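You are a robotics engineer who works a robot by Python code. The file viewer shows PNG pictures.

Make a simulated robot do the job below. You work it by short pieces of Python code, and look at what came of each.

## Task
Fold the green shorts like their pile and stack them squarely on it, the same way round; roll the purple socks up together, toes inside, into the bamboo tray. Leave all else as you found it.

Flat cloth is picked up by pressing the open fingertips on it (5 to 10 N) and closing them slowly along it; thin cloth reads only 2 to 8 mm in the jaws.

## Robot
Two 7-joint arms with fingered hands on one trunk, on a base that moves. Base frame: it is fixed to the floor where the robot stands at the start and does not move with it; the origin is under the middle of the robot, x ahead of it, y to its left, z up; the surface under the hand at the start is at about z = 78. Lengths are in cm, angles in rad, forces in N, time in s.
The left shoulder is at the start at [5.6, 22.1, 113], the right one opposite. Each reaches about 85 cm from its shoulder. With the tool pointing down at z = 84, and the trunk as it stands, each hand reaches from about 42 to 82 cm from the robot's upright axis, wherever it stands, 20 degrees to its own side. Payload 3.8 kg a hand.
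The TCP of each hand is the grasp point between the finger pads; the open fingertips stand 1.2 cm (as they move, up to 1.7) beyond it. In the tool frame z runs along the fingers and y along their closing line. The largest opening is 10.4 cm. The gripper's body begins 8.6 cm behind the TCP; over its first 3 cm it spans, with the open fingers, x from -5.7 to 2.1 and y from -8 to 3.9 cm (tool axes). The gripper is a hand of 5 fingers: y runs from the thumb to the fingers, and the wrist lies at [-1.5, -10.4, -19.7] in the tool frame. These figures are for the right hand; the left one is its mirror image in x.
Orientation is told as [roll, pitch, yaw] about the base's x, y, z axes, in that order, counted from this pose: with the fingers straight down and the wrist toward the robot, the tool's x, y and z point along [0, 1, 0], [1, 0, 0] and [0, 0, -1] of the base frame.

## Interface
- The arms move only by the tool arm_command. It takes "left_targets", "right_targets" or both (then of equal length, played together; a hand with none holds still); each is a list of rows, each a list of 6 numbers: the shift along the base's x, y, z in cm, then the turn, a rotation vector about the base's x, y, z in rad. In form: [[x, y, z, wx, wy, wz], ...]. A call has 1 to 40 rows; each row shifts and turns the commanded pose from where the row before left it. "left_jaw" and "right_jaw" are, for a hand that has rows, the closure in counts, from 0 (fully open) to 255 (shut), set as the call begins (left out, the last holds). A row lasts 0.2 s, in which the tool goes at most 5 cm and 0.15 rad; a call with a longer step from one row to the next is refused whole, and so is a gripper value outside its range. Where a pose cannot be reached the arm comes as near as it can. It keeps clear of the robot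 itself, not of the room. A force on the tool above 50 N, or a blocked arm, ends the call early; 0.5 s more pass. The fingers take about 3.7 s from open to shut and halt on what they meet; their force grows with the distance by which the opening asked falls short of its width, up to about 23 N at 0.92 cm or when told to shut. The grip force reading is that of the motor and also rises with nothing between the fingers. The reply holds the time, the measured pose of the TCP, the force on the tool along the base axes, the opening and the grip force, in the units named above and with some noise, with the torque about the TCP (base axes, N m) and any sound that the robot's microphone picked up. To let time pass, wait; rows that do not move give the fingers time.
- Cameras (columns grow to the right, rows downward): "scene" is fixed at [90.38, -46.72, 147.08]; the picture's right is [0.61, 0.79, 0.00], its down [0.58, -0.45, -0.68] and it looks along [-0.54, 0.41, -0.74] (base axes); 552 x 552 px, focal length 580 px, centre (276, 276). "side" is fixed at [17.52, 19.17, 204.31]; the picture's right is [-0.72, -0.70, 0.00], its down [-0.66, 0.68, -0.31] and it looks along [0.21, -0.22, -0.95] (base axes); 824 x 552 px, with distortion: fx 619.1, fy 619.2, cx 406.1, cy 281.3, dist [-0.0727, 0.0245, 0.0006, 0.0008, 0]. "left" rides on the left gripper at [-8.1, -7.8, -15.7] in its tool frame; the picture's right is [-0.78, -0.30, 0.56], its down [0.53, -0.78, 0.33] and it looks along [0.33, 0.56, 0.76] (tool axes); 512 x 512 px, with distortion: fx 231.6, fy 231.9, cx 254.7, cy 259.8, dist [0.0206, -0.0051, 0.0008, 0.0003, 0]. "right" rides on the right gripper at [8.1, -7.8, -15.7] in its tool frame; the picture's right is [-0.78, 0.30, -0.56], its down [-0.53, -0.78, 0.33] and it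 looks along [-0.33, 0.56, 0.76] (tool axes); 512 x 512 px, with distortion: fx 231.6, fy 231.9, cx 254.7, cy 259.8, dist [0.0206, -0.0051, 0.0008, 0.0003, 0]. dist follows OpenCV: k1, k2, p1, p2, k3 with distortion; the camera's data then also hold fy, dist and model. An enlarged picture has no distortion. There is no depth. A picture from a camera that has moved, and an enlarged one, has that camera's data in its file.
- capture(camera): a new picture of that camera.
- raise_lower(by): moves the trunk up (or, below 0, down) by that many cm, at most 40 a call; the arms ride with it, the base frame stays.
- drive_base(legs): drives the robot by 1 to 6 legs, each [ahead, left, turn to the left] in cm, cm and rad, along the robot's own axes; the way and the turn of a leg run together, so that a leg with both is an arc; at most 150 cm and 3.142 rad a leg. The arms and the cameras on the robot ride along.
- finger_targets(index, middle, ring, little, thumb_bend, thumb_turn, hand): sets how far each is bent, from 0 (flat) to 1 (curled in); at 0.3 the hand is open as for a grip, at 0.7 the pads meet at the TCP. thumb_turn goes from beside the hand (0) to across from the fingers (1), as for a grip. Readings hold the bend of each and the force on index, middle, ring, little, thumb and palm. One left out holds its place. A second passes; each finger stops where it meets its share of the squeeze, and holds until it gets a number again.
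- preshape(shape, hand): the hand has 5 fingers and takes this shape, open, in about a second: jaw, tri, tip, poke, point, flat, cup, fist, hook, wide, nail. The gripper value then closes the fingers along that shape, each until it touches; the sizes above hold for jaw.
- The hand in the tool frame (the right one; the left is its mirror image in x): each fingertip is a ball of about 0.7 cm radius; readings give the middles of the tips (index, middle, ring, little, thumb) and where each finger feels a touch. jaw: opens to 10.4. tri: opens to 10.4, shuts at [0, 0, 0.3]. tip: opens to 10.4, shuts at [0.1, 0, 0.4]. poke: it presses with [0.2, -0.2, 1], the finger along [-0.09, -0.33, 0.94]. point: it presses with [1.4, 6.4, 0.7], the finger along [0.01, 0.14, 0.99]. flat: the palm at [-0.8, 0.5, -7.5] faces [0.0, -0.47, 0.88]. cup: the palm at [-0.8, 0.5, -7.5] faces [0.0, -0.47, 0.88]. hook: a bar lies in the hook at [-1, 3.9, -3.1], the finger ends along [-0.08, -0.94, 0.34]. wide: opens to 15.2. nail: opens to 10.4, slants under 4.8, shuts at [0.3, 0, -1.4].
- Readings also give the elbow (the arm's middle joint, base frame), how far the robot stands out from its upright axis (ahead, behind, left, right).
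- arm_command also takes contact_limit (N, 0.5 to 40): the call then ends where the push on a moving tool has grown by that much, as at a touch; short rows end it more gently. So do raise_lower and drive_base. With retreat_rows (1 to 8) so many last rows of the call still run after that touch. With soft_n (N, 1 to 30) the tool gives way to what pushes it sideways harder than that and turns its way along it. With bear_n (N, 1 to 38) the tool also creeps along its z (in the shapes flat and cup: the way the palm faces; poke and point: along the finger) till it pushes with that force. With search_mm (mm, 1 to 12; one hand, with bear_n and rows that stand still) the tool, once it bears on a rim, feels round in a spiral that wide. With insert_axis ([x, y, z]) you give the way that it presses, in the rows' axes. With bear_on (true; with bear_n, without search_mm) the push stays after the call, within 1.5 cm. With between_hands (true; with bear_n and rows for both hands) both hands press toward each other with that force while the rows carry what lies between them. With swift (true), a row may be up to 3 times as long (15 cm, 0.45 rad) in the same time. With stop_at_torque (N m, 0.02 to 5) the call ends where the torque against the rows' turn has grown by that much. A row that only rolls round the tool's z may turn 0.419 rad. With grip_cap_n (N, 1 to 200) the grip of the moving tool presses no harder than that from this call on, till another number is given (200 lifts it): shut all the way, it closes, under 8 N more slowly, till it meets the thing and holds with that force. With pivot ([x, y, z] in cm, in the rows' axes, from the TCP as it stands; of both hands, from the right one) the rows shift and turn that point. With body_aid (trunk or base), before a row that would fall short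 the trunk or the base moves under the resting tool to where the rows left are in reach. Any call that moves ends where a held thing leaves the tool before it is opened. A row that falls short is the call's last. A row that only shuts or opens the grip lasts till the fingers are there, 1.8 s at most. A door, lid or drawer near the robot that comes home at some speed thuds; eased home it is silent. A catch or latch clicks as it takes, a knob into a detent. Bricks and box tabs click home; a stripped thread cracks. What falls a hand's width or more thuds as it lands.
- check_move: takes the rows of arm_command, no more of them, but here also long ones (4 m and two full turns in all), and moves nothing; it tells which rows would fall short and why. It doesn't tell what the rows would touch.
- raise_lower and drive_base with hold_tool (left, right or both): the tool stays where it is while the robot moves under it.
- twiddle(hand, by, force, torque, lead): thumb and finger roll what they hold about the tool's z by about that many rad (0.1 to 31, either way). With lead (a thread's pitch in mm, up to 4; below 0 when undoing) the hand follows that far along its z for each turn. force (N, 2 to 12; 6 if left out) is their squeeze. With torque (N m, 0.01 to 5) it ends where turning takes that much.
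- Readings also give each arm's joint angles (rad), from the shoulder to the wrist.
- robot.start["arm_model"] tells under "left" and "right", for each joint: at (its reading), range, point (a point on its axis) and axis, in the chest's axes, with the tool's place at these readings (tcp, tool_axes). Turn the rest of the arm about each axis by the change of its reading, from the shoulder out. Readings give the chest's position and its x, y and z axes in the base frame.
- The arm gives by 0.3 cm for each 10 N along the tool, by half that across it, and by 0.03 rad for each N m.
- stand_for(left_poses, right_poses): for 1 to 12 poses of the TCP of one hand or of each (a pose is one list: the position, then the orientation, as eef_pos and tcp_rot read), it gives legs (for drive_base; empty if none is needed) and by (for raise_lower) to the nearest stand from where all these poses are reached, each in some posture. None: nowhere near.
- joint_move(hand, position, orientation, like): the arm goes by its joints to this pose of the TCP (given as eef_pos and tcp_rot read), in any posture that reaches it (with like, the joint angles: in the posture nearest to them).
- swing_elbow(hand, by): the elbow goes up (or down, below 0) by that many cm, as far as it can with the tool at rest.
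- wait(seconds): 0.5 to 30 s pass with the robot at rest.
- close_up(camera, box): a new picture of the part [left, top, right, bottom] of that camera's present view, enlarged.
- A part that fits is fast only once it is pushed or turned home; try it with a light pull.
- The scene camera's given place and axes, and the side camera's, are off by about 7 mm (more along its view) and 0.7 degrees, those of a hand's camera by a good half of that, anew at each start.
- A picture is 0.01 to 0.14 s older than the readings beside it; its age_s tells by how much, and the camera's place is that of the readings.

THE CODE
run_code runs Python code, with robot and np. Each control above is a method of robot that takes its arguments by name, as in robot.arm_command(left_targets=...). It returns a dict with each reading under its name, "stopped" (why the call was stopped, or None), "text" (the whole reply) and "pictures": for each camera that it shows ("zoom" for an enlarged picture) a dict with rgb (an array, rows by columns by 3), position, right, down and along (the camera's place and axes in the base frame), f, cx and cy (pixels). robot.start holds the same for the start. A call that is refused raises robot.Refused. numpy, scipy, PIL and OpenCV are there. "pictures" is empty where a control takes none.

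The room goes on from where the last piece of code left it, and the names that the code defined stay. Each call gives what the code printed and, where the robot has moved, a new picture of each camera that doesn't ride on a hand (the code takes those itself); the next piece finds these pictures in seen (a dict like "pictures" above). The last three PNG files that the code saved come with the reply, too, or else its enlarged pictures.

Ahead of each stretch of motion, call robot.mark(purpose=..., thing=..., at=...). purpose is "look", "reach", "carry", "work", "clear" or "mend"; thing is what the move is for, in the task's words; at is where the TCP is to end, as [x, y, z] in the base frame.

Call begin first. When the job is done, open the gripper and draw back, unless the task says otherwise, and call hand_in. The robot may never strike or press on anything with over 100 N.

Request:
begin()

```text
The code runs in /workdir/runs/start0.
clock: 0.0
left_eef_pos: [55.53, 1.2, 96.15]
left_tcp_rot: [0.002, 0.005, 0.004]
left_contact_force: [0.0, 0.0, 0.0]
left_ft_torque: [0.0, 0.0, 0.0]
left_grip_width: 10.37
left_gripper_force: 0.0
left_shape: jaw
left_bend: [0.3, 0.3, 0.3, 0.3, 0.3, 0.97]
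left_finger forces: [0.1, 0.0, 0.0, 0.0, 0.0, 0.0]
left_fingertips: [[-0.58, 5.79, 0.29], [1.09, 5.86, 0.41], [2.79, 6.08, 0.02], [4.3, 5.71, -1.88], [0.01, -5.87, 0.2]]
left_joint angles: [1.349, 0.374, -1.058, 1.759, 0.656, -1.707, 1.061]
left_elbow: [32.21, 30.4, 103.82]
right_eef_pos: [36.62, -39.44, 89.52]
right_tcp_rot: [-0.005, 0.009, 0.002]
right_contact_force: [0.0, 0.0, 0.0]
right_ft_torque: [0.0, 0.0, 0.0]
right_grip_width: 10.37
right_gripper_force: 0.1
right_shape: jaw
right_bend: [0.3, 0.3, 0.3, 0.3, 0.3, 0.97]
right_finger forces: [0.0, 0.1, 0.1, 0.1, 0.0, 0.0]
right_fingertips: [[0.63, 5.84, 0.33], [-1.13, 5.92, 0.39], [-2.77, 5.86, 0.0], [-4.3, 5.69, -1.95], [0.07, -5.82, 0.21]]
right_joint angles: [0.3, 2.447, -0.747, 2.4, 0.805, -0.126, 1.367]
right_elbow: [4.8, -42.3, 134.18]
trunk travel left (down, up): [-20.9, 24.7]
robot x, y, heading: [0.28, 0.15, 0.004]
stands out: [63.0, 32.0, 37.0, 49.0]
chest position: [1.69, -0.01, 113.6]
chest axes: [[0.9871, 0.0, -0.1602], [0.0, 1.0, 0.0001], [0.1602, -0.0001, 0.9871]]
at 0 s; pictures: scene, side
```

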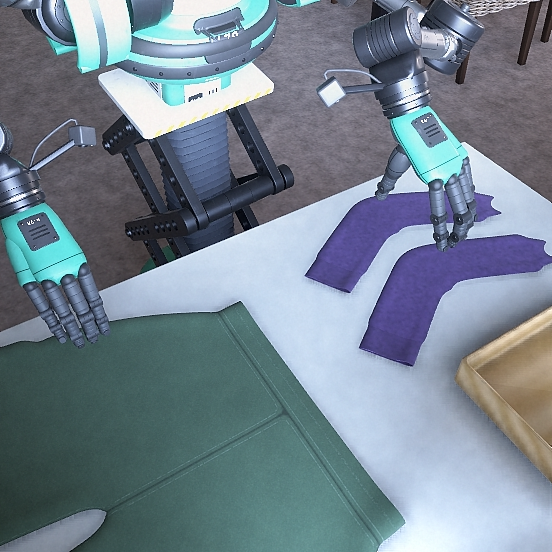

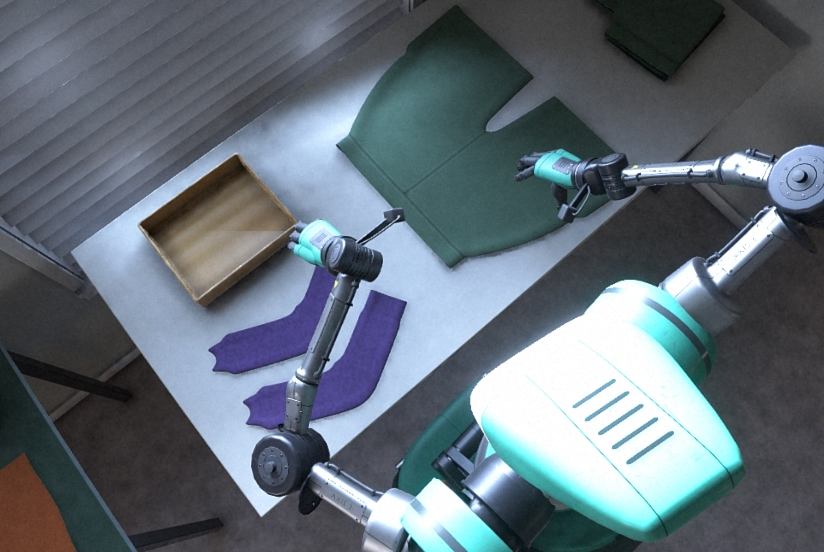

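```python
import numpy as np, cv2
from PIL import Image
print(robot.start.keys())
for k,v in robot.start['pictures'].items():
    print(k,{a:(b if a!='rgb' else b.shape) for a,b in v.items()})
r=robot.close_up(camera='side',box=[570,0,750,120])
z=r['pictures']['zoom']; print({a:(b if a!='rgb' else b.shape) for a,b in z.items()})
def brighten(im,g=0.6):
    return (255*(im/255.)**g).astype(np.uint8)
Image.fromarray(brighten(z['rgb'])).save('pile.png')
Zpile=z
r=robot.capture(camera='right'); Image.fromarray(r['pictures']['right']['rgb']).save('r.png'); R0=r['pictures']['right']
r=robot.capture(camera='left'); Image.fromarray(r['pictures']['left']['rgb']).save('l.png'); L0=r['pictures']['left']
print(robot.start['arm_model'])
```

```text
dict_keys(['stopped', 'text', 'clock', 'left_eef_pos', 'left_tcp_rot', 'left_contact_force', 'left_ft_torque', 'left_grip_width', 'left_gripper_force', 'left_shape', 'left_bend', 'left_finger forces', 'left_fingertips', 'left_joint angles', 'left_elbow', 'right_eef_pos', 'right_tcp_rot', 'right_contact_force', 'right_ft_torque', 'right_grip_width', 'right_gripper_force', 'right_shape', 'right_bend', 'right_finger forces', 'right_fingertips', 'right_joint angles', 'right_elbow', 'trunk travel left (down, up)', 'robot x, y, heading', 'stands out', 'chest position', 'chest axes', 'pictures', 'arm_model'])
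scene {'position': array([ 90.38, -46.72, 147.08]), 'right': array([0.6075, 0.7943, 0.    ]), 'down': array([ 0.5847, -0.4472, -0.6769]), 'along': array([-0.5377,  0.4112, -0.7361]), 'f': 579.8, 'cx': 276.0, 'cy': 276.0, 'age_s': 0.023, 'rgb': (552, 552, 3)}
right {'position': array([ 28.96, -31.26, 105.31]), 'right': array([ 0.3026, -0.7727,  0.5579]), 'down': array([-0.7789, -0.5379, -0.3226]), 'along': array([ 0.5494, -0.337 , -0.7646]), 'f': 231.6, 'cx': 254.7, 'cy': 259.8, 'fy': 231.9, 'dist': array([ 0.0206, -0.0051,  0.0008,  0.0003,  0.    ]), 'model': 'radial', 'age_s': 0.02, 'rgb': (512, 512, 3)}
left {'position': array([ 47.77,  -6.98, 111.87]), 'right': array([-0.2957, -0.7766, -0.5563]), 'down': array([-0.7809,  0.5319, -0.3274]), 'along': array([ 0.5501,  0.3376, -0.7637]), 'f': 231.6, 'cx': 254.7, 'cy': 259.8, 'fy': 231.9, 'dist': array([ 0.0206, -0.0051,  0.0008,  0.0003,  0.    ]), 'model': 'radial', 'age_s': 0.04, 'rgb': (512, 512, 3)}
side {'position': array([ 17.52,  19.17, 204.31]), 'right': array([-0.7184, -0.6956,  0.    ]), 'down': array([-0.6621,  0.6838, -0.3065]), 'along': array([ 0.2132, -0.2202, -0.9519]), 'f': 619.1, 'cx': 406.1, 'cy': 281.3, 'fy': 619.2, 'dist': array([-0.0727,  0.0245,  0.0006,  0.0008,  0.    ]), 'model': 'radial', 'age_s': 0.025, 'rgb': (552, 824, 3)}
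{'position': array([ 17.52,  19.17, 204.31]), 'right': array([-0.7184, -0.6956,  0.    ]), 'down': array([-0.6621,  0.6838, -0.3065]), 'along': array([ 0.2132, -0.2202, -0.9519]), 'f': 2658.8, 'cx': -705.5, 'cy': 1248.8, 'age_s': 0.025, 'rgb': (549, 824, 3)}
{'left': {'at': [1.34844, 0.3742, -1.05697, 1.75859, 0.65589, -1.70641, 1.06133], 'range': [[-1.15192, 2.96706], [-0.40143, 2.56563], [-2.56563, 2.56563], [0.03491, 2.51327], [-2.86234, 2.86234], [-2.00713, 2.00713], [-3.00197, 3.00197]], 'point': [[3.97, 15.22, 0.02], [3.97, 22.12, 0.02], [11.93, 25.32, -1.78], [31.72, 30.39, -4.76], [37.13, 21.93, -0.51], [42.53, 2.65, 9.32], [46.48, 2.67, 5.49]], 'axis': [[0.0, -1.0, 0.0001], [0.2204, 0.0001, 0.9754], [-0.9079, -0.3654, 0.2052], [-0.0167, -0.4576, -0.889], [-0.2419, 0.8645, -0.4405], [-0.6049, -0.4893, -0.6282], [-0.719, -0.0035, 0.695]], 'slides': [False, False, False, False, False, False, False], 'tcp': [55.93, 1.22, -8.54], 'tool_axes': [[-0.0038, 1.0, 0.0011], [0.9878, 0.0036, 0.1559], [0.1559, 0.0017, -0.9878]]}, 'right': {'at': [0.30089, 2.4473, -0.74718, 2.40018, 0.80512, -0.12531, 1.36729], 'range': [[-1.15192, 2.96706], [-0.40143, 2.56563], [-2.56563, 2.56563], [0.03491, 2.51327], [-2.86234, 2.86234], [-2.00713, 2.00713], [-3.00197, 3.00197]], 'point': [[3.97, -15.2, 0.02], [3.97, -22.1, 0.02], [1.97, -27.71, 6.45], [-0.23, -42.33, 20.87], [8.77, -43.5, 14.83], [25.01, -40.84, -0.22], [28.95, -40.86, -4.06]], 'axis': [[0.0, -1.0, 0.0001], [-0.955, 0.0, -0.2966], [-0.228, -0.6398, 0.734], [0.5098, 0.5638, 0.6498], [0.7283, 0.1191, -0.6748], [0.6834, -0.1984, 0.7026], [0.7163, -0.0034, -0.6978]], 'slides': [False, False, False, False, False, False, False], 'tcp': [38.33, -39.43, -18.14], 'tool_axes': [[-0.0002, 1.0, -0.0051], [0.9884, 0.001, 0.1522], [0.1522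, -0.005, -0.9883]]}}
at 0 s; pictures: pile.png, r.png, l.png
```

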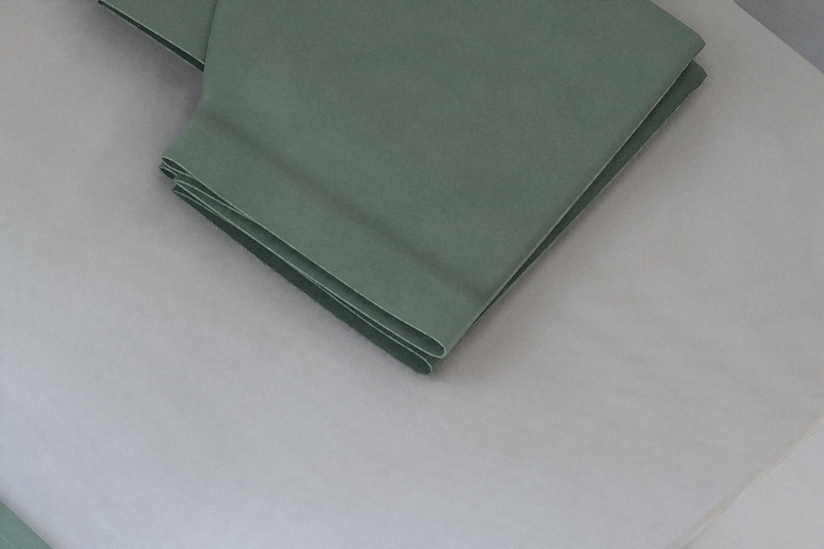

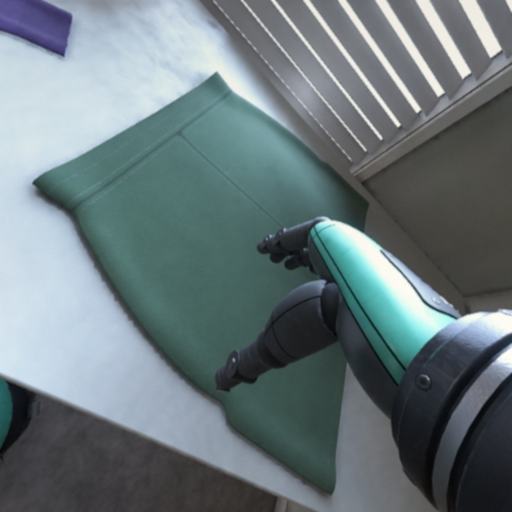

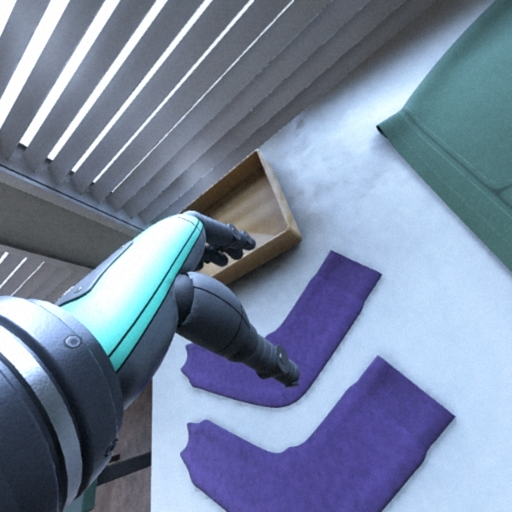

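```python
def proj(c,P):
    P=np.asarray(P,float); d=P-c['position']
    x=d@c['right']; y=d@c['down']; z=d@c['along']
    u=x/z; v=y/z
    if 'dist' in c and c.get('dist') is not None:
        k1,k2,p1,p2,k3=c['dist']; r2=u*u+v*v; s=1+k1*r2+k2*r2*r2+k3*r2**3
        u,v=u*s+2*p1*u*v+p2*(r2+2*u*u), v*s+p1*(r2+2*v*v)+2*p2*u*v
    px=c['cx']+c['f']*u; py=c['cy']+c.get('fy',c['f'])*v
    px=np.where(z>0,px,-1e4)
    return np.stack([px,py],-1)
def ray(c,px):
    px=np.asarray(px,float)
    u=(px[...,0]-c['cx'])/c['f']; v=(px[...,1]-c['cy'])/c.get('fy',c['f'])
    if 'dist' in c and c.get('dist') is not None:
        k1,k2,p1,p2,k3=c['dist']; u0,v0=u.copy(),v.copy()
        for i in range(20):
            r2=u*u+v*v; s=1+k1*r2+k2*r2*r2+k3*r2**3
            u,v=(u0-2*p1*u*v-p2*(r2+2*u*u))/s,(v0-p1*(r2+2*v*v)-2*p2*u*v)/s
    return u[...,None]*c['right']+v[...,None]*c['down']+c['along']
def onz(c,px,z=78.):
    d=ray(c,px); t=(z-c['position'][2])/d[...,2]
    return c['position']+t[...,None]*d
def tri(cs,pxs):
    A=np.zeros((3,3)); b=np.zeros(3)
    for c,p in zip(cs,pxs):
        d=ray(c,p); d/=np.linalg.norm(d); M=np.eye(3)-np.outer(d,d); A+=M; b+=M@c['position']
    return np.linalg.solve(A,b)
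def topmap(c,x0,x1,y0,y1,z=78.,s=8,g=0.7,grid=10,name=None,pts=None):
    # image up = +x ; image left = +y
    xs=np.arange(x1,x0,-1/s); ys=np.arange(y1,y0,-1/s)
    X,Y=np.meshgrid(xs,ys,indexing='ij'); P=np.stack([X,Y,np.full_like(X,z)],-1)
    uv=proj(c,P).astype(np.float32)
    im=cv2.remap(c['rgb'],uv[...,0],uv[...,1],cv2.INTER_CUBIC)
    im=np.ascontiguousarray(brighten(im,g))
    if grid:
        ov=im.copy()
        for x in np.arange(np.ceil(x0/grid)*grid,x1,grid):
            r_=int(round((x1-x)*s)); cv2.line(ov,(0,r_),(im.shape[1],r_),(255,255,0),1)
        for y in np.arange(np.ceil(y0/grid)*grid,y1,grid):
            c_=int(round((y1-y)*s)); cv2.line(ov,(c_,0),(c_,im.shape[0]),(255,255,0),1)
        im=cv2.addWeighted(ov,0.35,im,0.65,0)
        for x in np.arange(np.ceil(x0/grid)*grid,x1,grid):
            cv2.putText(im,'%d'%x,(2,int(round((x1-x)*s))-2),0,0.45,(255,0,0),1)
        for y in np.arange(np.ceil(y0/grid)*grid,y1,grid):
            cv2.putText(im,'%d'%y,(int(round((y1-y)*s))+2,12),0,0.45,(255,0,0),1)
    if pts is not None:
        for p in pts: cv2.circle(im,(int(round((y1-p[1])*s)),int(round((x1-p[0])*s))),3,(255,0,0),-1)
    if name: Image.fromarray(im).save(name)
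    return im
S0=robot.start['pictures']['side']; C0=robot.start['pictures']['scene']
topmap(S0,15,110,-105,50,s=8,name='m1.png')
topmap(C0,15,110,-65,50,s=8,name='m2.png')
topmap(R0,15,110,-105,50,s=8,name='m3.png')
```

```text
at 0 s; pictures: m1.png, m2.png, m3.png
```

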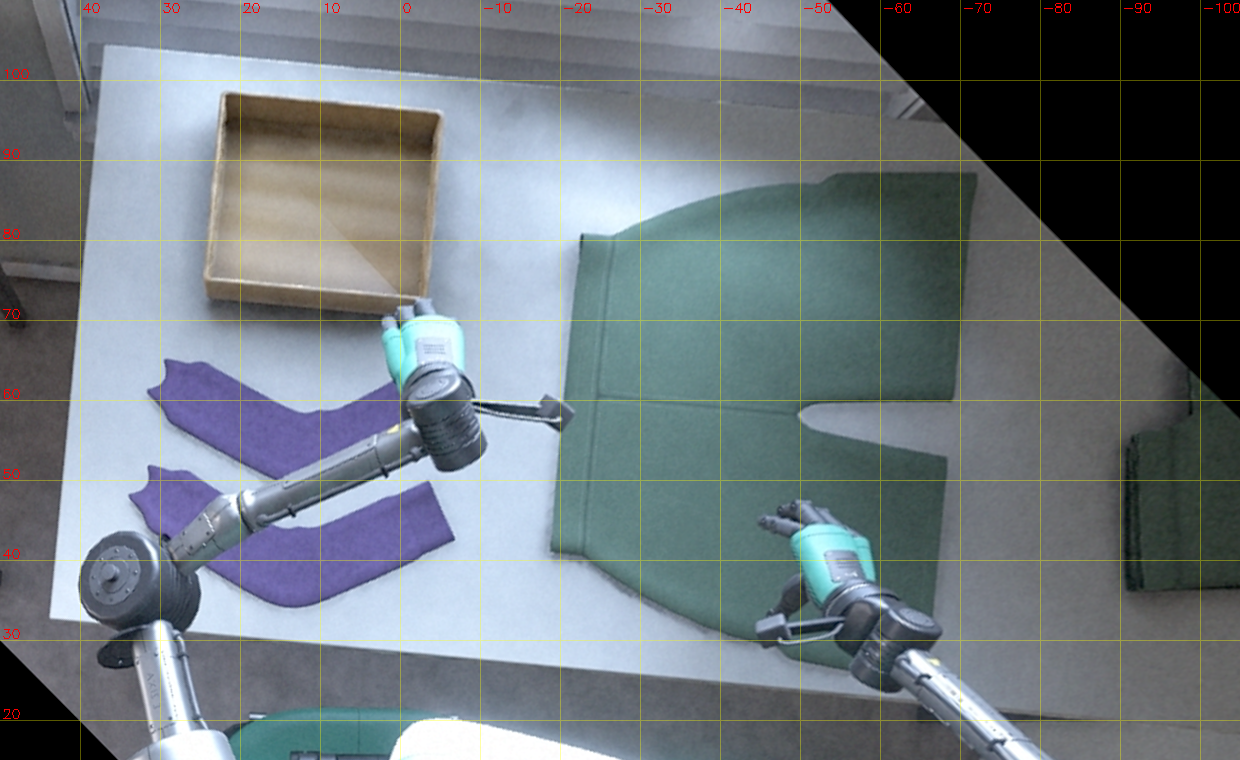

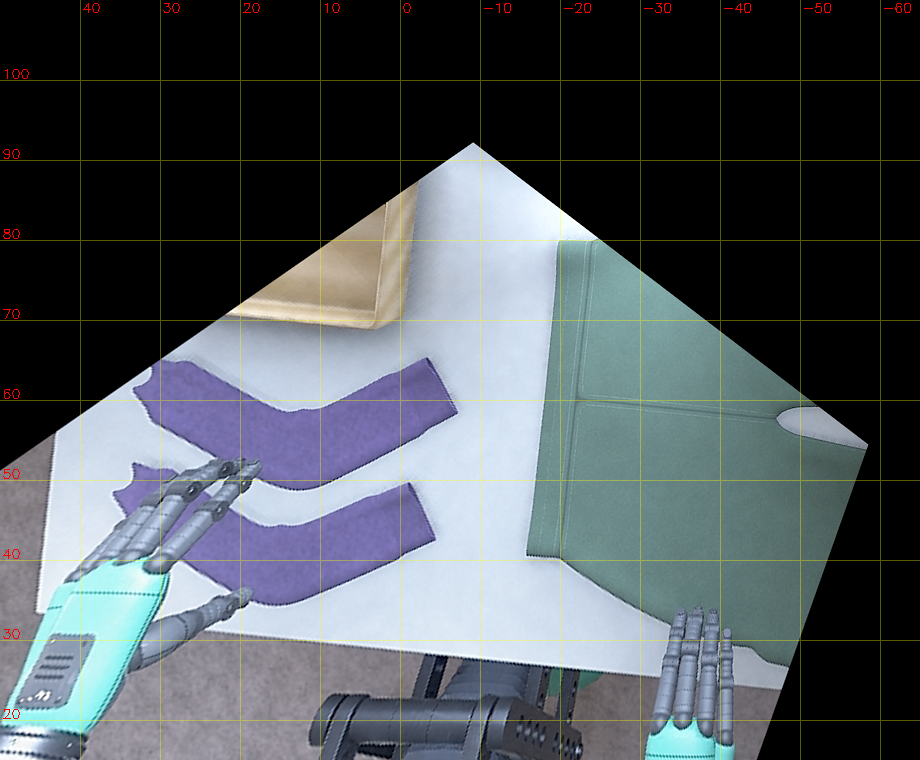

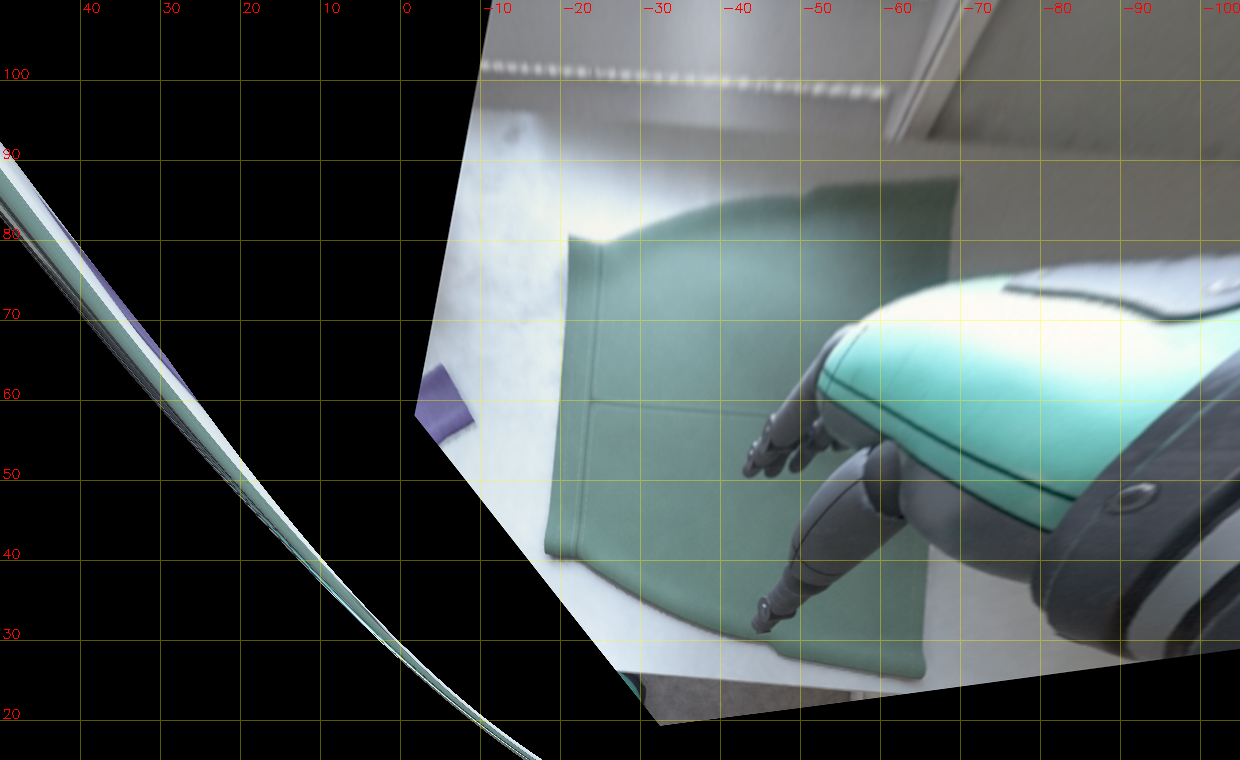

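```python
topmap(Zpile,25,75,-125,-80,z=79.5,s=18,g=0.55,name='m1.png',grid=5)
r=robot.close_up(camera='side',box=[585,10,675,90]); z=r['pictures']['zoom']
Image.fromarray(brighten(z['rgb'],0.5)).save('m2.png')
r=robot.close_up(camera='side',box=[580,0,824,170]); z=r['pictures']['zoom']
Image.fromarray(brighten(z['rgb'],0.55)).save('m3.png')
```

```text
at 0 s; pictures: m1.png, m2.png, m3.png
```

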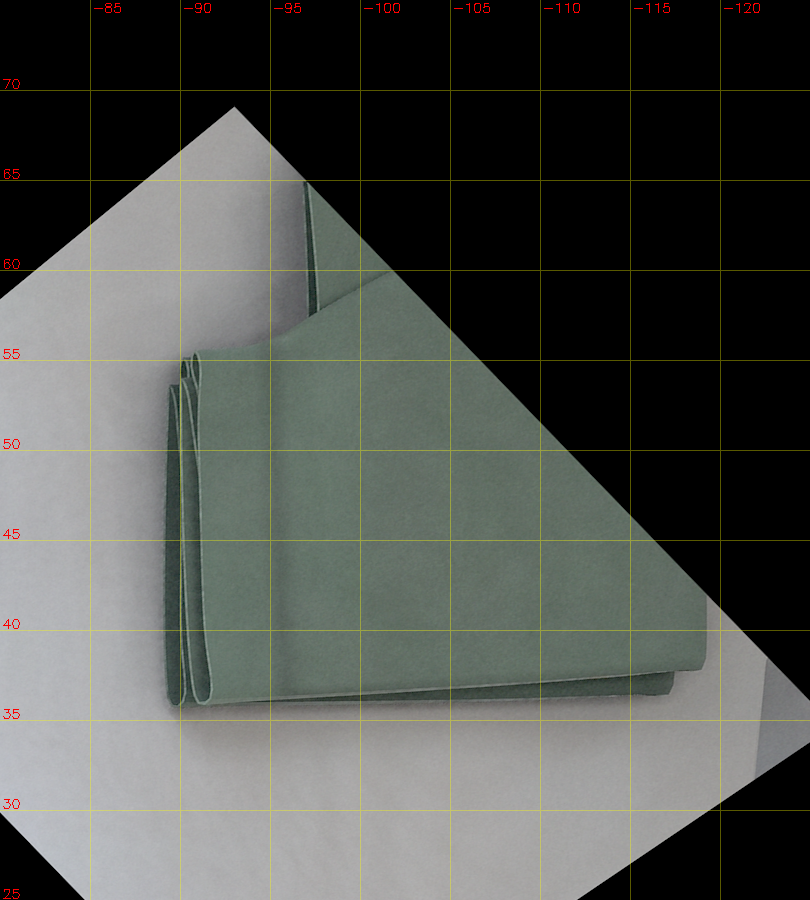

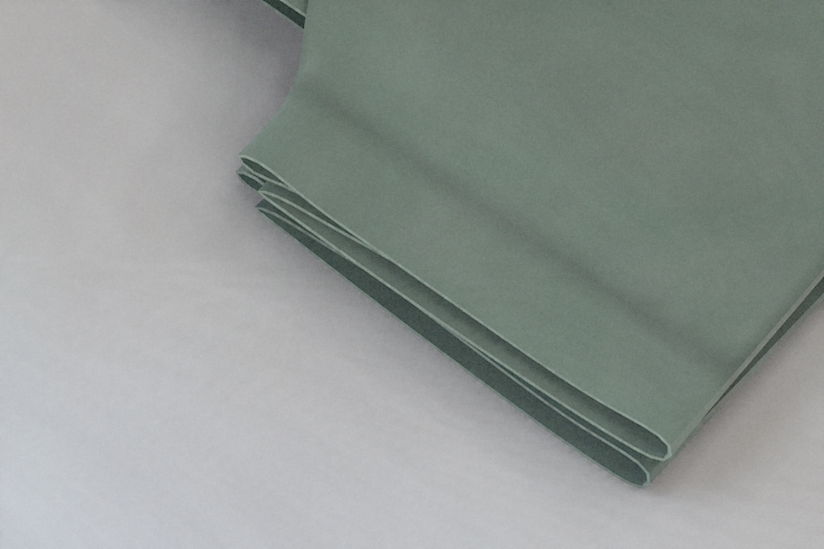

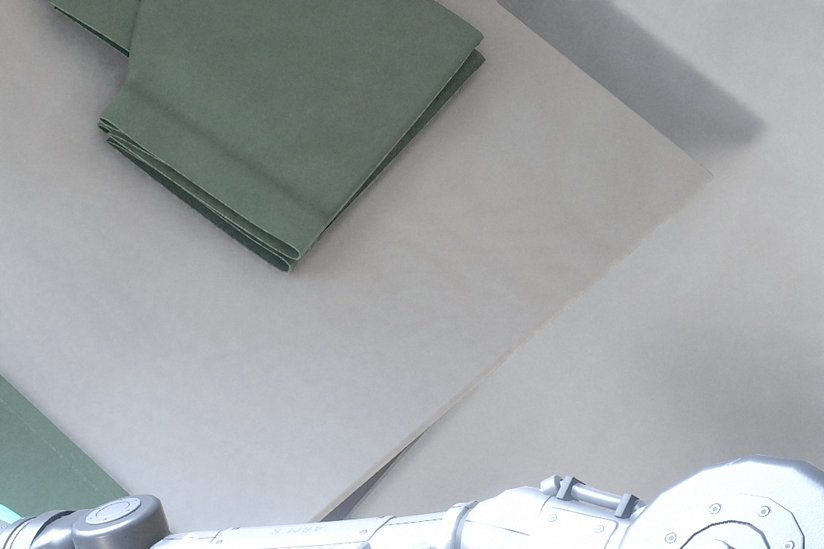

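```python
def zoom(cam,box,name=None,g=0.55,st=False):
    z=robot.close_up(camera=cam,box=[int(b) for b in box])['pictures']['zoom']
    im=brighten(z['rgb'],g)
    if st:
        lo,hi=np.percentile(im,[0.5,99.5]); im=np.clip((im.astype(float)-lo)/(hi-lo)*255,0,255).astype(np.uint8)
    if name: Image.fromarray(im).save(name)
    return z
zoom('side',[585,0,630,45],'m1.png',st=True)
zoom('side',[640,45,700,90],'m2.png',st=True)
zoom('side',[680,0,740,50],'m3.png',st=True)
```

```text
at 0 s; pictures: m1.png, m2.png, m3.png
```

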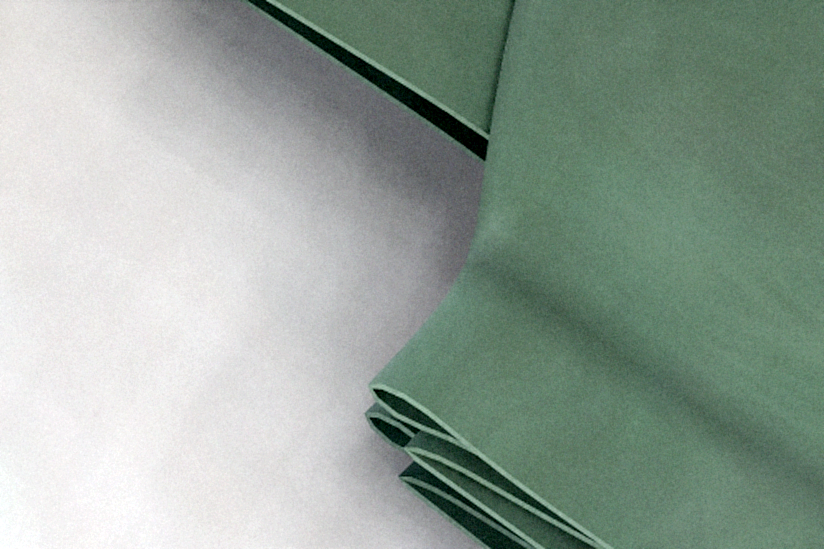

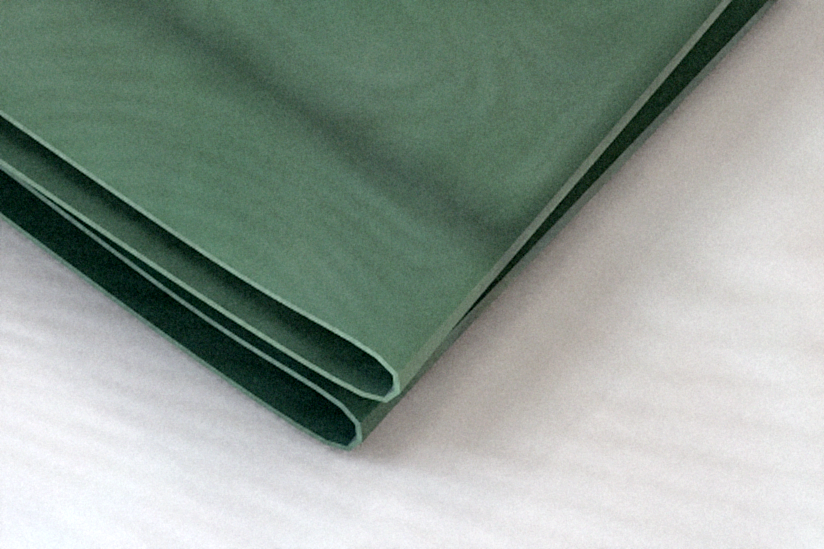

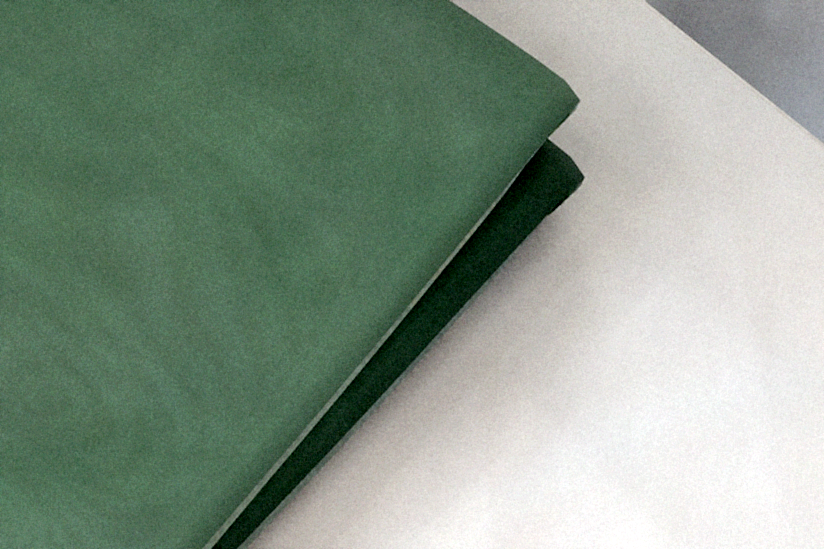

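```python
from scipy.optimize import least_squares
from scipy.spatial.transform import Rotation as Rot
def sym(pa,pb):
    f=lambda p: np.r_[proj(C0,[p[0],-p[2],p[1]])-pa, proj(C0,[p[0],p[2],p[1]])-pb]
    s=least_squares(f,[10,70,10]); return s.x.round(1),s.fun.round(1)
print('plate',sym([148,138],[273,90]))
print('cyl',sym([130,231],[288,177]))
print('wall',onz(S0,[700,175],0),onz(S0,[740,212],0))
print('base',onz(S0,[470,390],25),onz(S0,[405,460],25))
# joint calibration of table height from common points
pairs=[((241,302),(452,268)),((403,523),(336,145)),((105,512),(486,129)),((305,275),(407,302)),((350,292),(370,290))]
for a,b in pairs: print(tri([C0,S0],[a,b]).round(1), onz(C0,a).round(1), onz(S0,b).round(1))
Rb=np.array([[0,1,0],[1,0,0],[0,0,-1.]]).T
def Rof(rpy): return Rot.from_euler('xyz',rpy).as_matrix()@Rb
def rpyof(R): return Rot.from_matrix(R@Rb.T).as_euler('xyz')
for pit in [0,-0.3,-0.6]:
    r=robot.stand_for(left_poses=[[42,-20,79,0,0,0],[79,-23,80,0,pit,0]],right_poses=[[28,-63,79,0,0,0],[86,-68,80,0,pit,0]])
    print(pit,r['text'] if r else r)
    r=robot.stand_for(left_poses=[[79,-23,80,0,pit,0]],right_poses=[[86,-68,80,0,pit,0]])
    print(pit,r['text'] if r else r)
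zoom('side',[600,100,824,330],'m1.png')
zoom('scene',[60,40,330,300],'m2.png',g=0.7)
```

```text
plate (array([11. , 90.7, 13.2]), array([ 0.2,  0.6, -0.3, -0.6]))
cyl (array([ 7.7, 68. , 18.8]), array([ 3.7,  7.8, -4.1, -8.8]))
wall [  13.4667408  -134.45191572    0.        ] [  -6.13601614 -132.57182847    0.        ]
base [ 21.50647402 -11.46074089  25.        ] [21.38041102 15.6401949  25.        ]
[ 41.3 -17.5  79.8] [ 41.  -15.8  78. ] [ 40.8 -19.1  78. ]
[ 79.9 -21.4  80.4] [ 79.9 -20.1  78. ] [ 80.6 -22.6  78. ]
[ 58.1 -47.8  80.3] [ 57.7 -47.1  78. ] [ 58.4 -50.   78. ]
[42.9 -5.8 79.4] [42.6 -4.3 78. ] [42.5 -6.9 78. ]
[50.1 -2.5 79.5] [49.7 -0.9 78. ] [50.  -3.3 78. ]
0 legs: None
by: None
0 legs: [[15.0, -37.5, 0.0], [0.0, 0.0, 0.262]]
by: -10.0
-0.3 legs: None
by: None
-0.3 legs: [[15.0, -30.0, 0.0]]
by: -10.0
-0.6 legs: [[7.5, -15.0, 0.0], [0.0, 0.0, 0.262]]
by: -10.0
-0.6 legs: [[15.0, -22.5, 0.0]]
by: -10.0
at 0 s; pictures: scene, side, m1.png, m2.png
```

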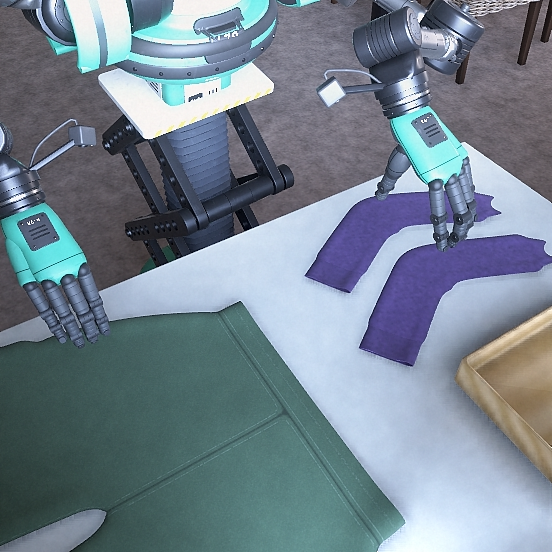

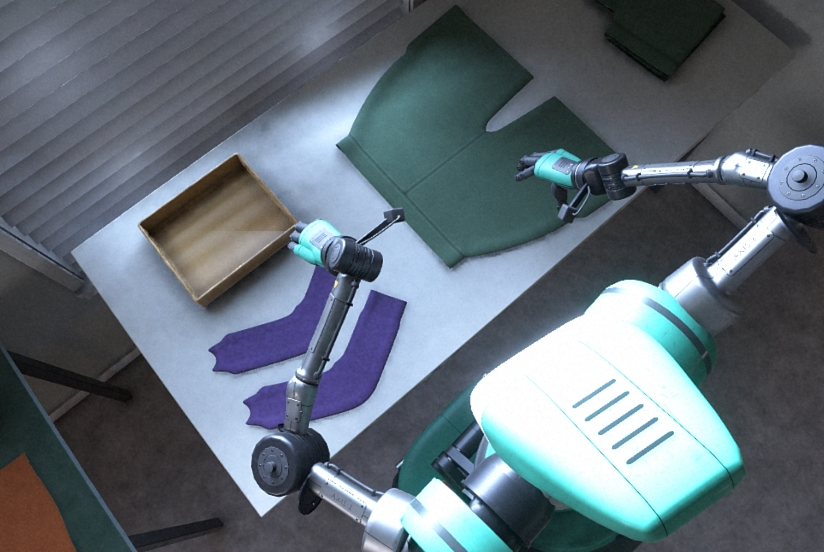

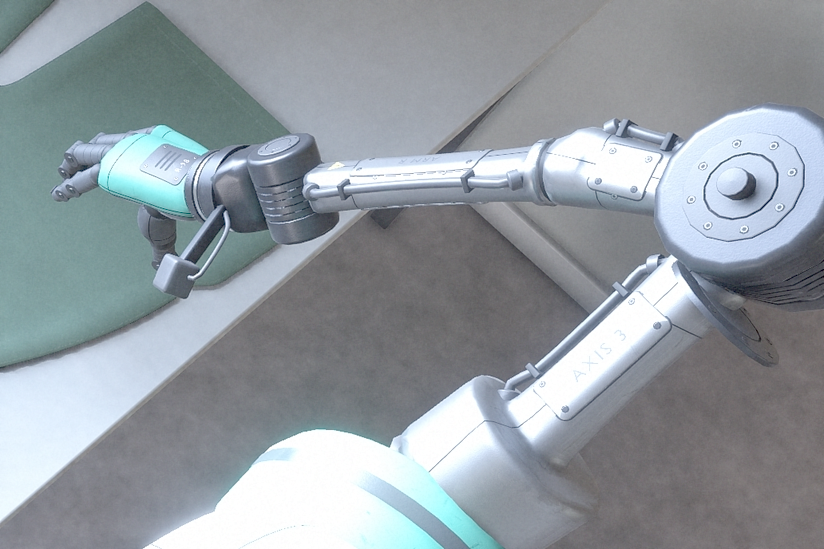

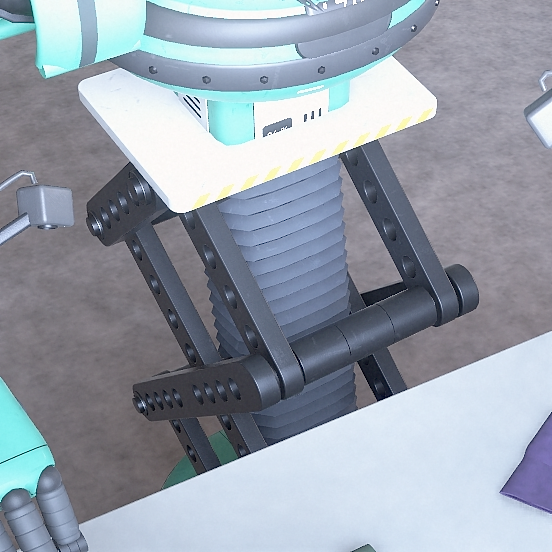

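```python
def show(r,hands=('left','right')):
    print('t',r['clock'],'stopped',r['stopped'],'base',r['robot x, y, heading'])
    for h in hands:
        print(h,'pos',r[h+'_eef_pos'],'rot',r[h+'_tcp_rot'],'F',r[h+'_contact_force'],'w',r[h+'_grip_width'],'gf',r[h+'_gripper_force'],'ff',r[h+'_finger forces'])
        print('   q',r[h+'_joint angles'],'elbow',r[h+'_elbow'])
robot.mark(purpose='reach',thing='green shorts',at=[29.5,-82,89.5])
r=robot.drive_base(legs=[[-2.4,-40,-0.085]])
show(r); print(r['text'][:300]); last=r
R1=robot.capture(camera='right')['pictures']['right']; Image.fromarray(brighten(R1['rgb'],0.7)).save('m1.png')
```

```text
t 3.4 stopped None base [-3.95, -41.2, -0.08]
left pos [51.24, -44.27, 96.15] rot [0.002, 0.005, -0.08] F [0.1, -0.4, -0.1] w 10.37 gf 0.0 ff [0.0, 0.0, 0.1, 0.0, 0.1, 0.0]
   q [1.347, 0.375, -1.058, 1.759, 0.656, -1.707, 1.061] elbow [30.5, -13.18, 103.82]
right pos [28.97, -83.17, 89.48] rot [-0.003, 0.009, -0.084] F [0.0, -0.1, -0.4] w 10.37 gf 0.1 ff [0.1, 0.0, 0.0, 0.0, 0.0, 0.0]
   q [0.3, 2.447, -0.747, 2.4, 0.805, -0.126, 1.367] elbow [-3.01, -83.39, 134.19]
clock: 3.4
left_eef_pos: [51.24, -44.27, 96.15]
left_tcp_rot: [0.002, 0.005, -0.08]
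left_contact_force: [0.1, -0.4, -0.1]
left_ft_torque: [0.05, 0.01, 0.02]
left_grip_width: 10.37
left_gripper_force: 0.0
left_shape: jaw
left_bend: [0.3, 0.3, 0.3, 0.3, 0.3, 0.97]
left_finger forces: [0.0, 0.0, 0.1, 0
at 3 s; pictures: scene, side, m1.png
```

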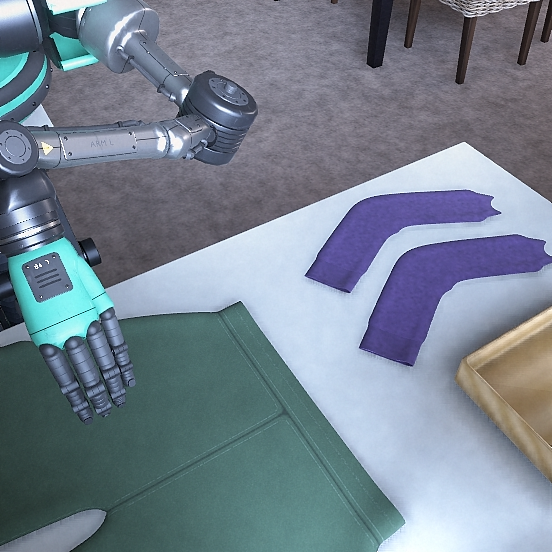

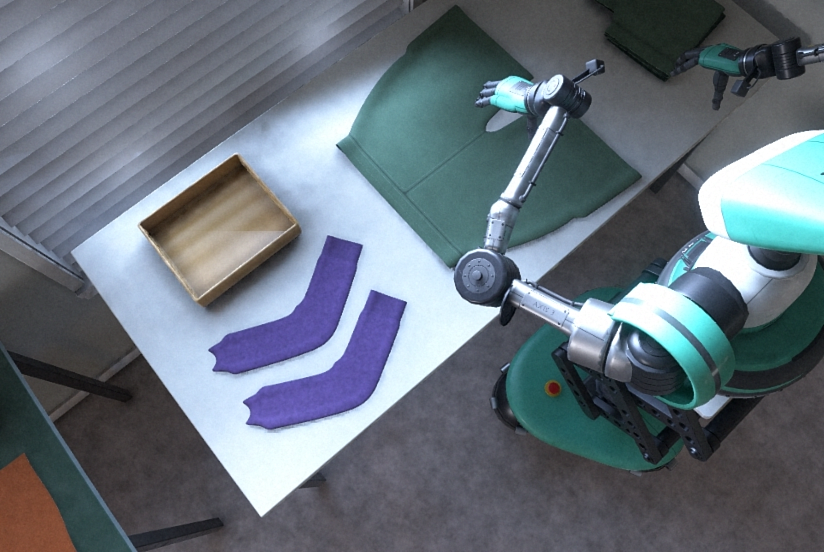

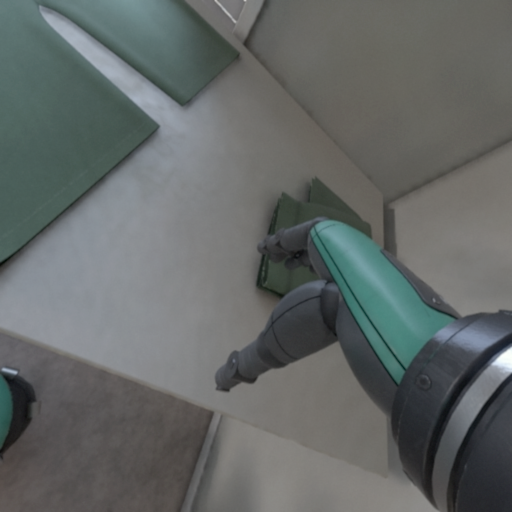

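```python
S1=seen['side']; C1=seen['scene']
zoom('right',[245,165,385,305],'m1.png',st=True)
zoom('right',[250,245,310,305],'m2.png',st=True)
Lz=robot.capture(camera='left')['pictures']['left']; L1=Lz
Image.fromarray(brighten(Lz['rgb'],0.7)).save('m3.png')
```

```text
at 3 s; pictures: m1.png, m2.png, m3.png
```

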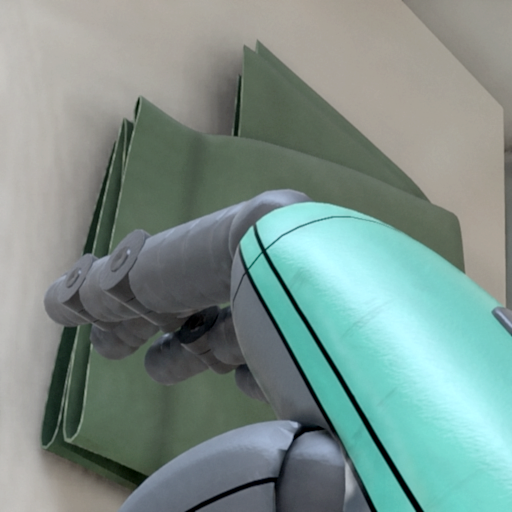

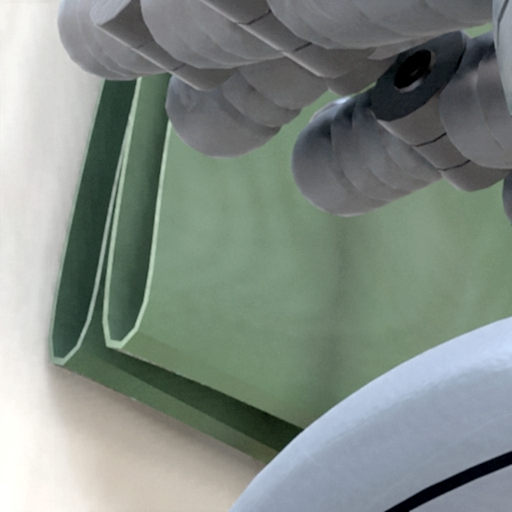

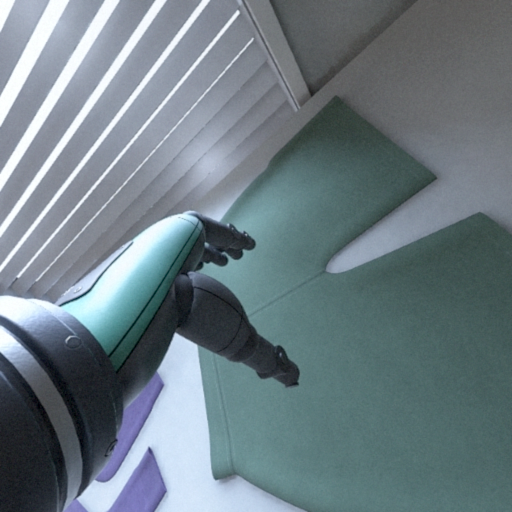

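```python
from scipy.spatial.transform import Slerp
from scipy.interpolate import PchipInterpolator
def pose(h,r=None):
    r=r or last
    return np.array(r[h+'_eef_pos'],float), Rof(r[h+'_tcp_rot'])
def path(h,wps,n=None,v=4.0,w=0.12,ease=True,start=None,ts=None):
    """wps: list of (pos, rpy or R or None). returns poses (P,Rs) incl. start"""
    p0,R0_=start if start is not None else pose(h)
    Ps=[p0]; Rs=[R0_]
    for p,o in wps:
        Ps.append(np.array(p,float)); Rs.append(Rs[-1] if o is None else (np.array(o) if np.shape(o)==(3,3) else Rof(o)))
    Ps=np.array(Ps); RR=Rot.from_matrix(np.array(Rs))
    seg=np.array([max(np.linalg.norm(Ps[i+1]-Ps[i])/v,(RR[i+1]*RR[i].inv()).magnitude()/w,1e-3) for i in range(len(Ps)-1)])
    T=np.r_[0,np.cumsum(seg)]; tot=T[-1]
    if ts is not None: T=np.r_[0,ts]*tot
    if n is None: n=int(np.ceil(tot*(1.22 if ease else 1)))+(1 if ease else 0)
    u=np.linspace(0,1,n+1)
    if ease:
        a=0.18; vv=np.minimum(1,np.minimum((u[:-1]+u[1:])/2,1-(u[:-1]+u[1:])/2)/a+0.15); u=np.r_[0,np.cumsum(vv)]; u/=u[-1]
    t=np.clip(u*T[-1],0,T[-1])
    P=PchipInterpolator(T,Ps)(t) if len(Ps)>2 else Ps[0]+(t/T[-1])[:,None]*(Ps[1]-Ps[0])
    return P,Slerp(T,RR)(t)
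def torows(P,RR):
    return [list(map(float,np.r_[P[i+1]-P[i],(RR[i+1]*RR[i].inv()).as_rotvec()])) for i in range(len(P)-1)]
def okrows(rows):
    a=np.array(rows); return np.linalg.norm(a[:,:3],axis=1).max()<=4.95 and np.linalg.norm(a[:,3:],axis=1).max()<=0.148
def plan(L=None,R=None,n=None,**kw):
    d={h:w_ for h,w_ in (('left',L),('right',R)) if w_}
    if n is None: n=max(len(path(h,w_,**kw)[0])-1 for h,w_ in d.items())
    while True:
        out={h+'_targets':torows(*path(h,w_,n=n,**kw)) for h,w_ in d.items()}
        if all(okrows(x) for x in out.values()): return out
        n+=1
def chk(pl):
    r=robot.check_move(**pl); print(len(list(pl.values())[0]),'rows:',r['text']); return r
def run(pl,quiet=False,**kw):
    global last
    n=len(list(pl.values())[0]); assert n<=40,n
    r=robot.arm_command(**pl,**kw); last=r
    if not quiet: show(r,[k.split('_')[0] for k in pl])
    return r
pl=plan(R=[([22,-97,87],[0,0,-0.95])])
chk(pl)
# preview where the pile would appear
def handcam(h,p,R):
    s=1 if h=='right' else -1
    c=dict(R1 if h=='right' else L1)
    c['position']=np.array(p)+R@np.array([8.1*s,-7.8,-15.7])
    c['right']=R@np.array([-0.78,0.30*s,-0.56*s]); c['down']=R@np.array([-0.53*s,-0.78,0.33]); c['along']=R@np.array([-0.33*s,0.56,0.76])
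    return c
pc=[[36,-88,82],[37,-116,82],[55,-88,82],[65,-95,82],[62,-116,82]]
for p,y in [([22,-97,87],-0.95),([20,-97,87],-1.1),([20,-102,87],-0.9)]:
    c=handcam('right',p,Rof([0,0,y])); print(c['position'].round(1),proj(c,pc).round().tolist())
```

```text
10 rows: every row is in reach
right fingertips at the last pose, as now bent (base frame): [[25.8, -101.3, 86.8], [24.5, -102.4, 86.7], [23.1, -103.4, 87.1], [21.8, -104.1, 89.0], [18.5, -92.2, 86.9]]
[ 24.1 -85.9 102.7] [[48.0, 202.0], [277.0, 166.0], [-49.0, -5.0], [18.0, -58.0], [204.0, 30.0]]
[ 23.7 -86.4 102.7] [[2.0, 201.0], [250.0, 140.0], [-154.0, -27.0], [-83.0, -100.0], [152.0, -10.0]]
[ 21.5 -90.9 102.7] [[-53.0, 176.0], [254.0, 161.0], [-122.0, -44.0], [-27.0, -89.0], [184.0, 17.0]]
at 3 s; pictures: scene, side
```

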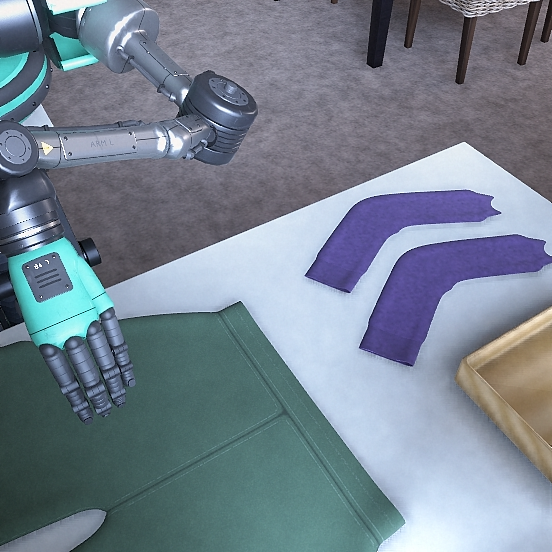

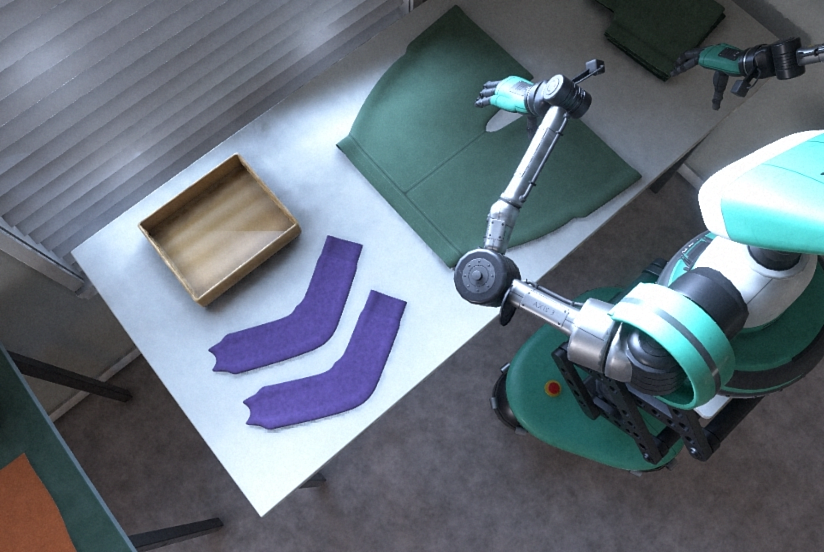

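```python
for p,o in [([20,-92,87],[0,0,-0.6]),([20,-90,87],[0,0,-0.7]),([22,-90,88],[0,-0.2,-0.7]),([22,-92,86],[0,-0.25,-0.7]),([22,-94,86],[0,-0.3,-0.6])]:
    c=handcam('right',p,Rof(o)); print(p,o,c['position'].round(1),proj(c,pc).round().tolist())
```

```text
[20, -92, 87] [0, 0, -0.6] [ 18.1 -80.9 102.7] [[168.0, 166.0], [329.0, 198.0], [154.0, 41.0], [196.0, 22.0], [296.0, 93.0]]
[20, -90, 87] [0, 0, -0.7] [ 19.3 -78.8 102.7] [[172.0, 169.0], [326.0, 186.0], [141.0, 37.0], [180.0, 11.0], [285.0, 79.0]]
[22, -90, 88] [0, -0.2, -0.7] [ 19.  -76.9 101.8] [[162.0, 207.0], [302.0, 219.0], [129.0, 95.0], [163.0, 75.0], [256.0, 131.0]]
[22, -92, 86] [0, -0.25, -0.7] [ 18.5 -78.4  99.3] [[147.0, 195.0], [298.0, 217.0], [113.0, 81.0], [150.0, 67.0], [249.0, 129.0]]
[22, -94, 86] [0, -0.3, -0.6] [ 16.6 -80.5  98.7] [[137.0, 194.0], [297.0, 231.0], [120.0, 93.0], [160.0, 87.0], [252.0, 147.0]]
at 3 s; pictures: none, as the robot has not moved
```

```python
robot.mark(purpose='look',thing='pile of shorts',at=[21,-90,87])
pl=plan(R=[([21,-90,87],[0,-0.1,-0.75])]); chk(pl); run(pl)
R2=robot.capture(camera='right')['pictures']['right']
uv=proj(R2,pc); print(uv.round())
Z2=zoom('right',[110,20,330,240],'m1.png',st=True)
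a=uv[0]; zoom('right',[a[0]-30,a[1]-45,a[0]+60,a[1]+45],'m2.png',st=True)
a=uv[1]; zoom('right',[a[0]-55,a[1]-40,a[0]+25,a[1]+40],'m3.png',st=True)
```

```text
8 rows: right hand would fall short: row 5, 6, 7 (row 5: joint 4 at its end (1 is at the shoulder); short by 0.8 cm and 0.052 rad; the last pose is in reach with the trunk moved by 5.0 cm; with body_aid the robot looks for a place from which the rows are in reach)
right fingertips at the last pose, as now bent (base frame): [[25.6, -93.5, 87.4], [24.6, -94.8, 87.3], [23.4, -96.0, 87.7], [22.1, -96.9, 89.5], [16.7, -86.0, 86.3]]
t 4.8 stopped None base [-3.95, -41.2, -0.08]
right pos [24.51, -87.2, 88.05] rot [-0.01, -0.054, -0.466] F [-0.1, 0.1, -0.3] w 10.37 gf 0.1 ff [0.0, 0.1, 0.0, 0.0, 0.0, 0.0]
   q [0.696, 2.337, -1.127, 2.512, 0.593, -0.485, 1.576] elbow [-10.59, -85.4, 129.4]
[[220. 221.]
 [349. 251.]
 [213. 114.]
 [245.  96.]
 [321. 154.]]
at 5 s; pictures: scene, side, m1.png, m2.png, m3.png
```

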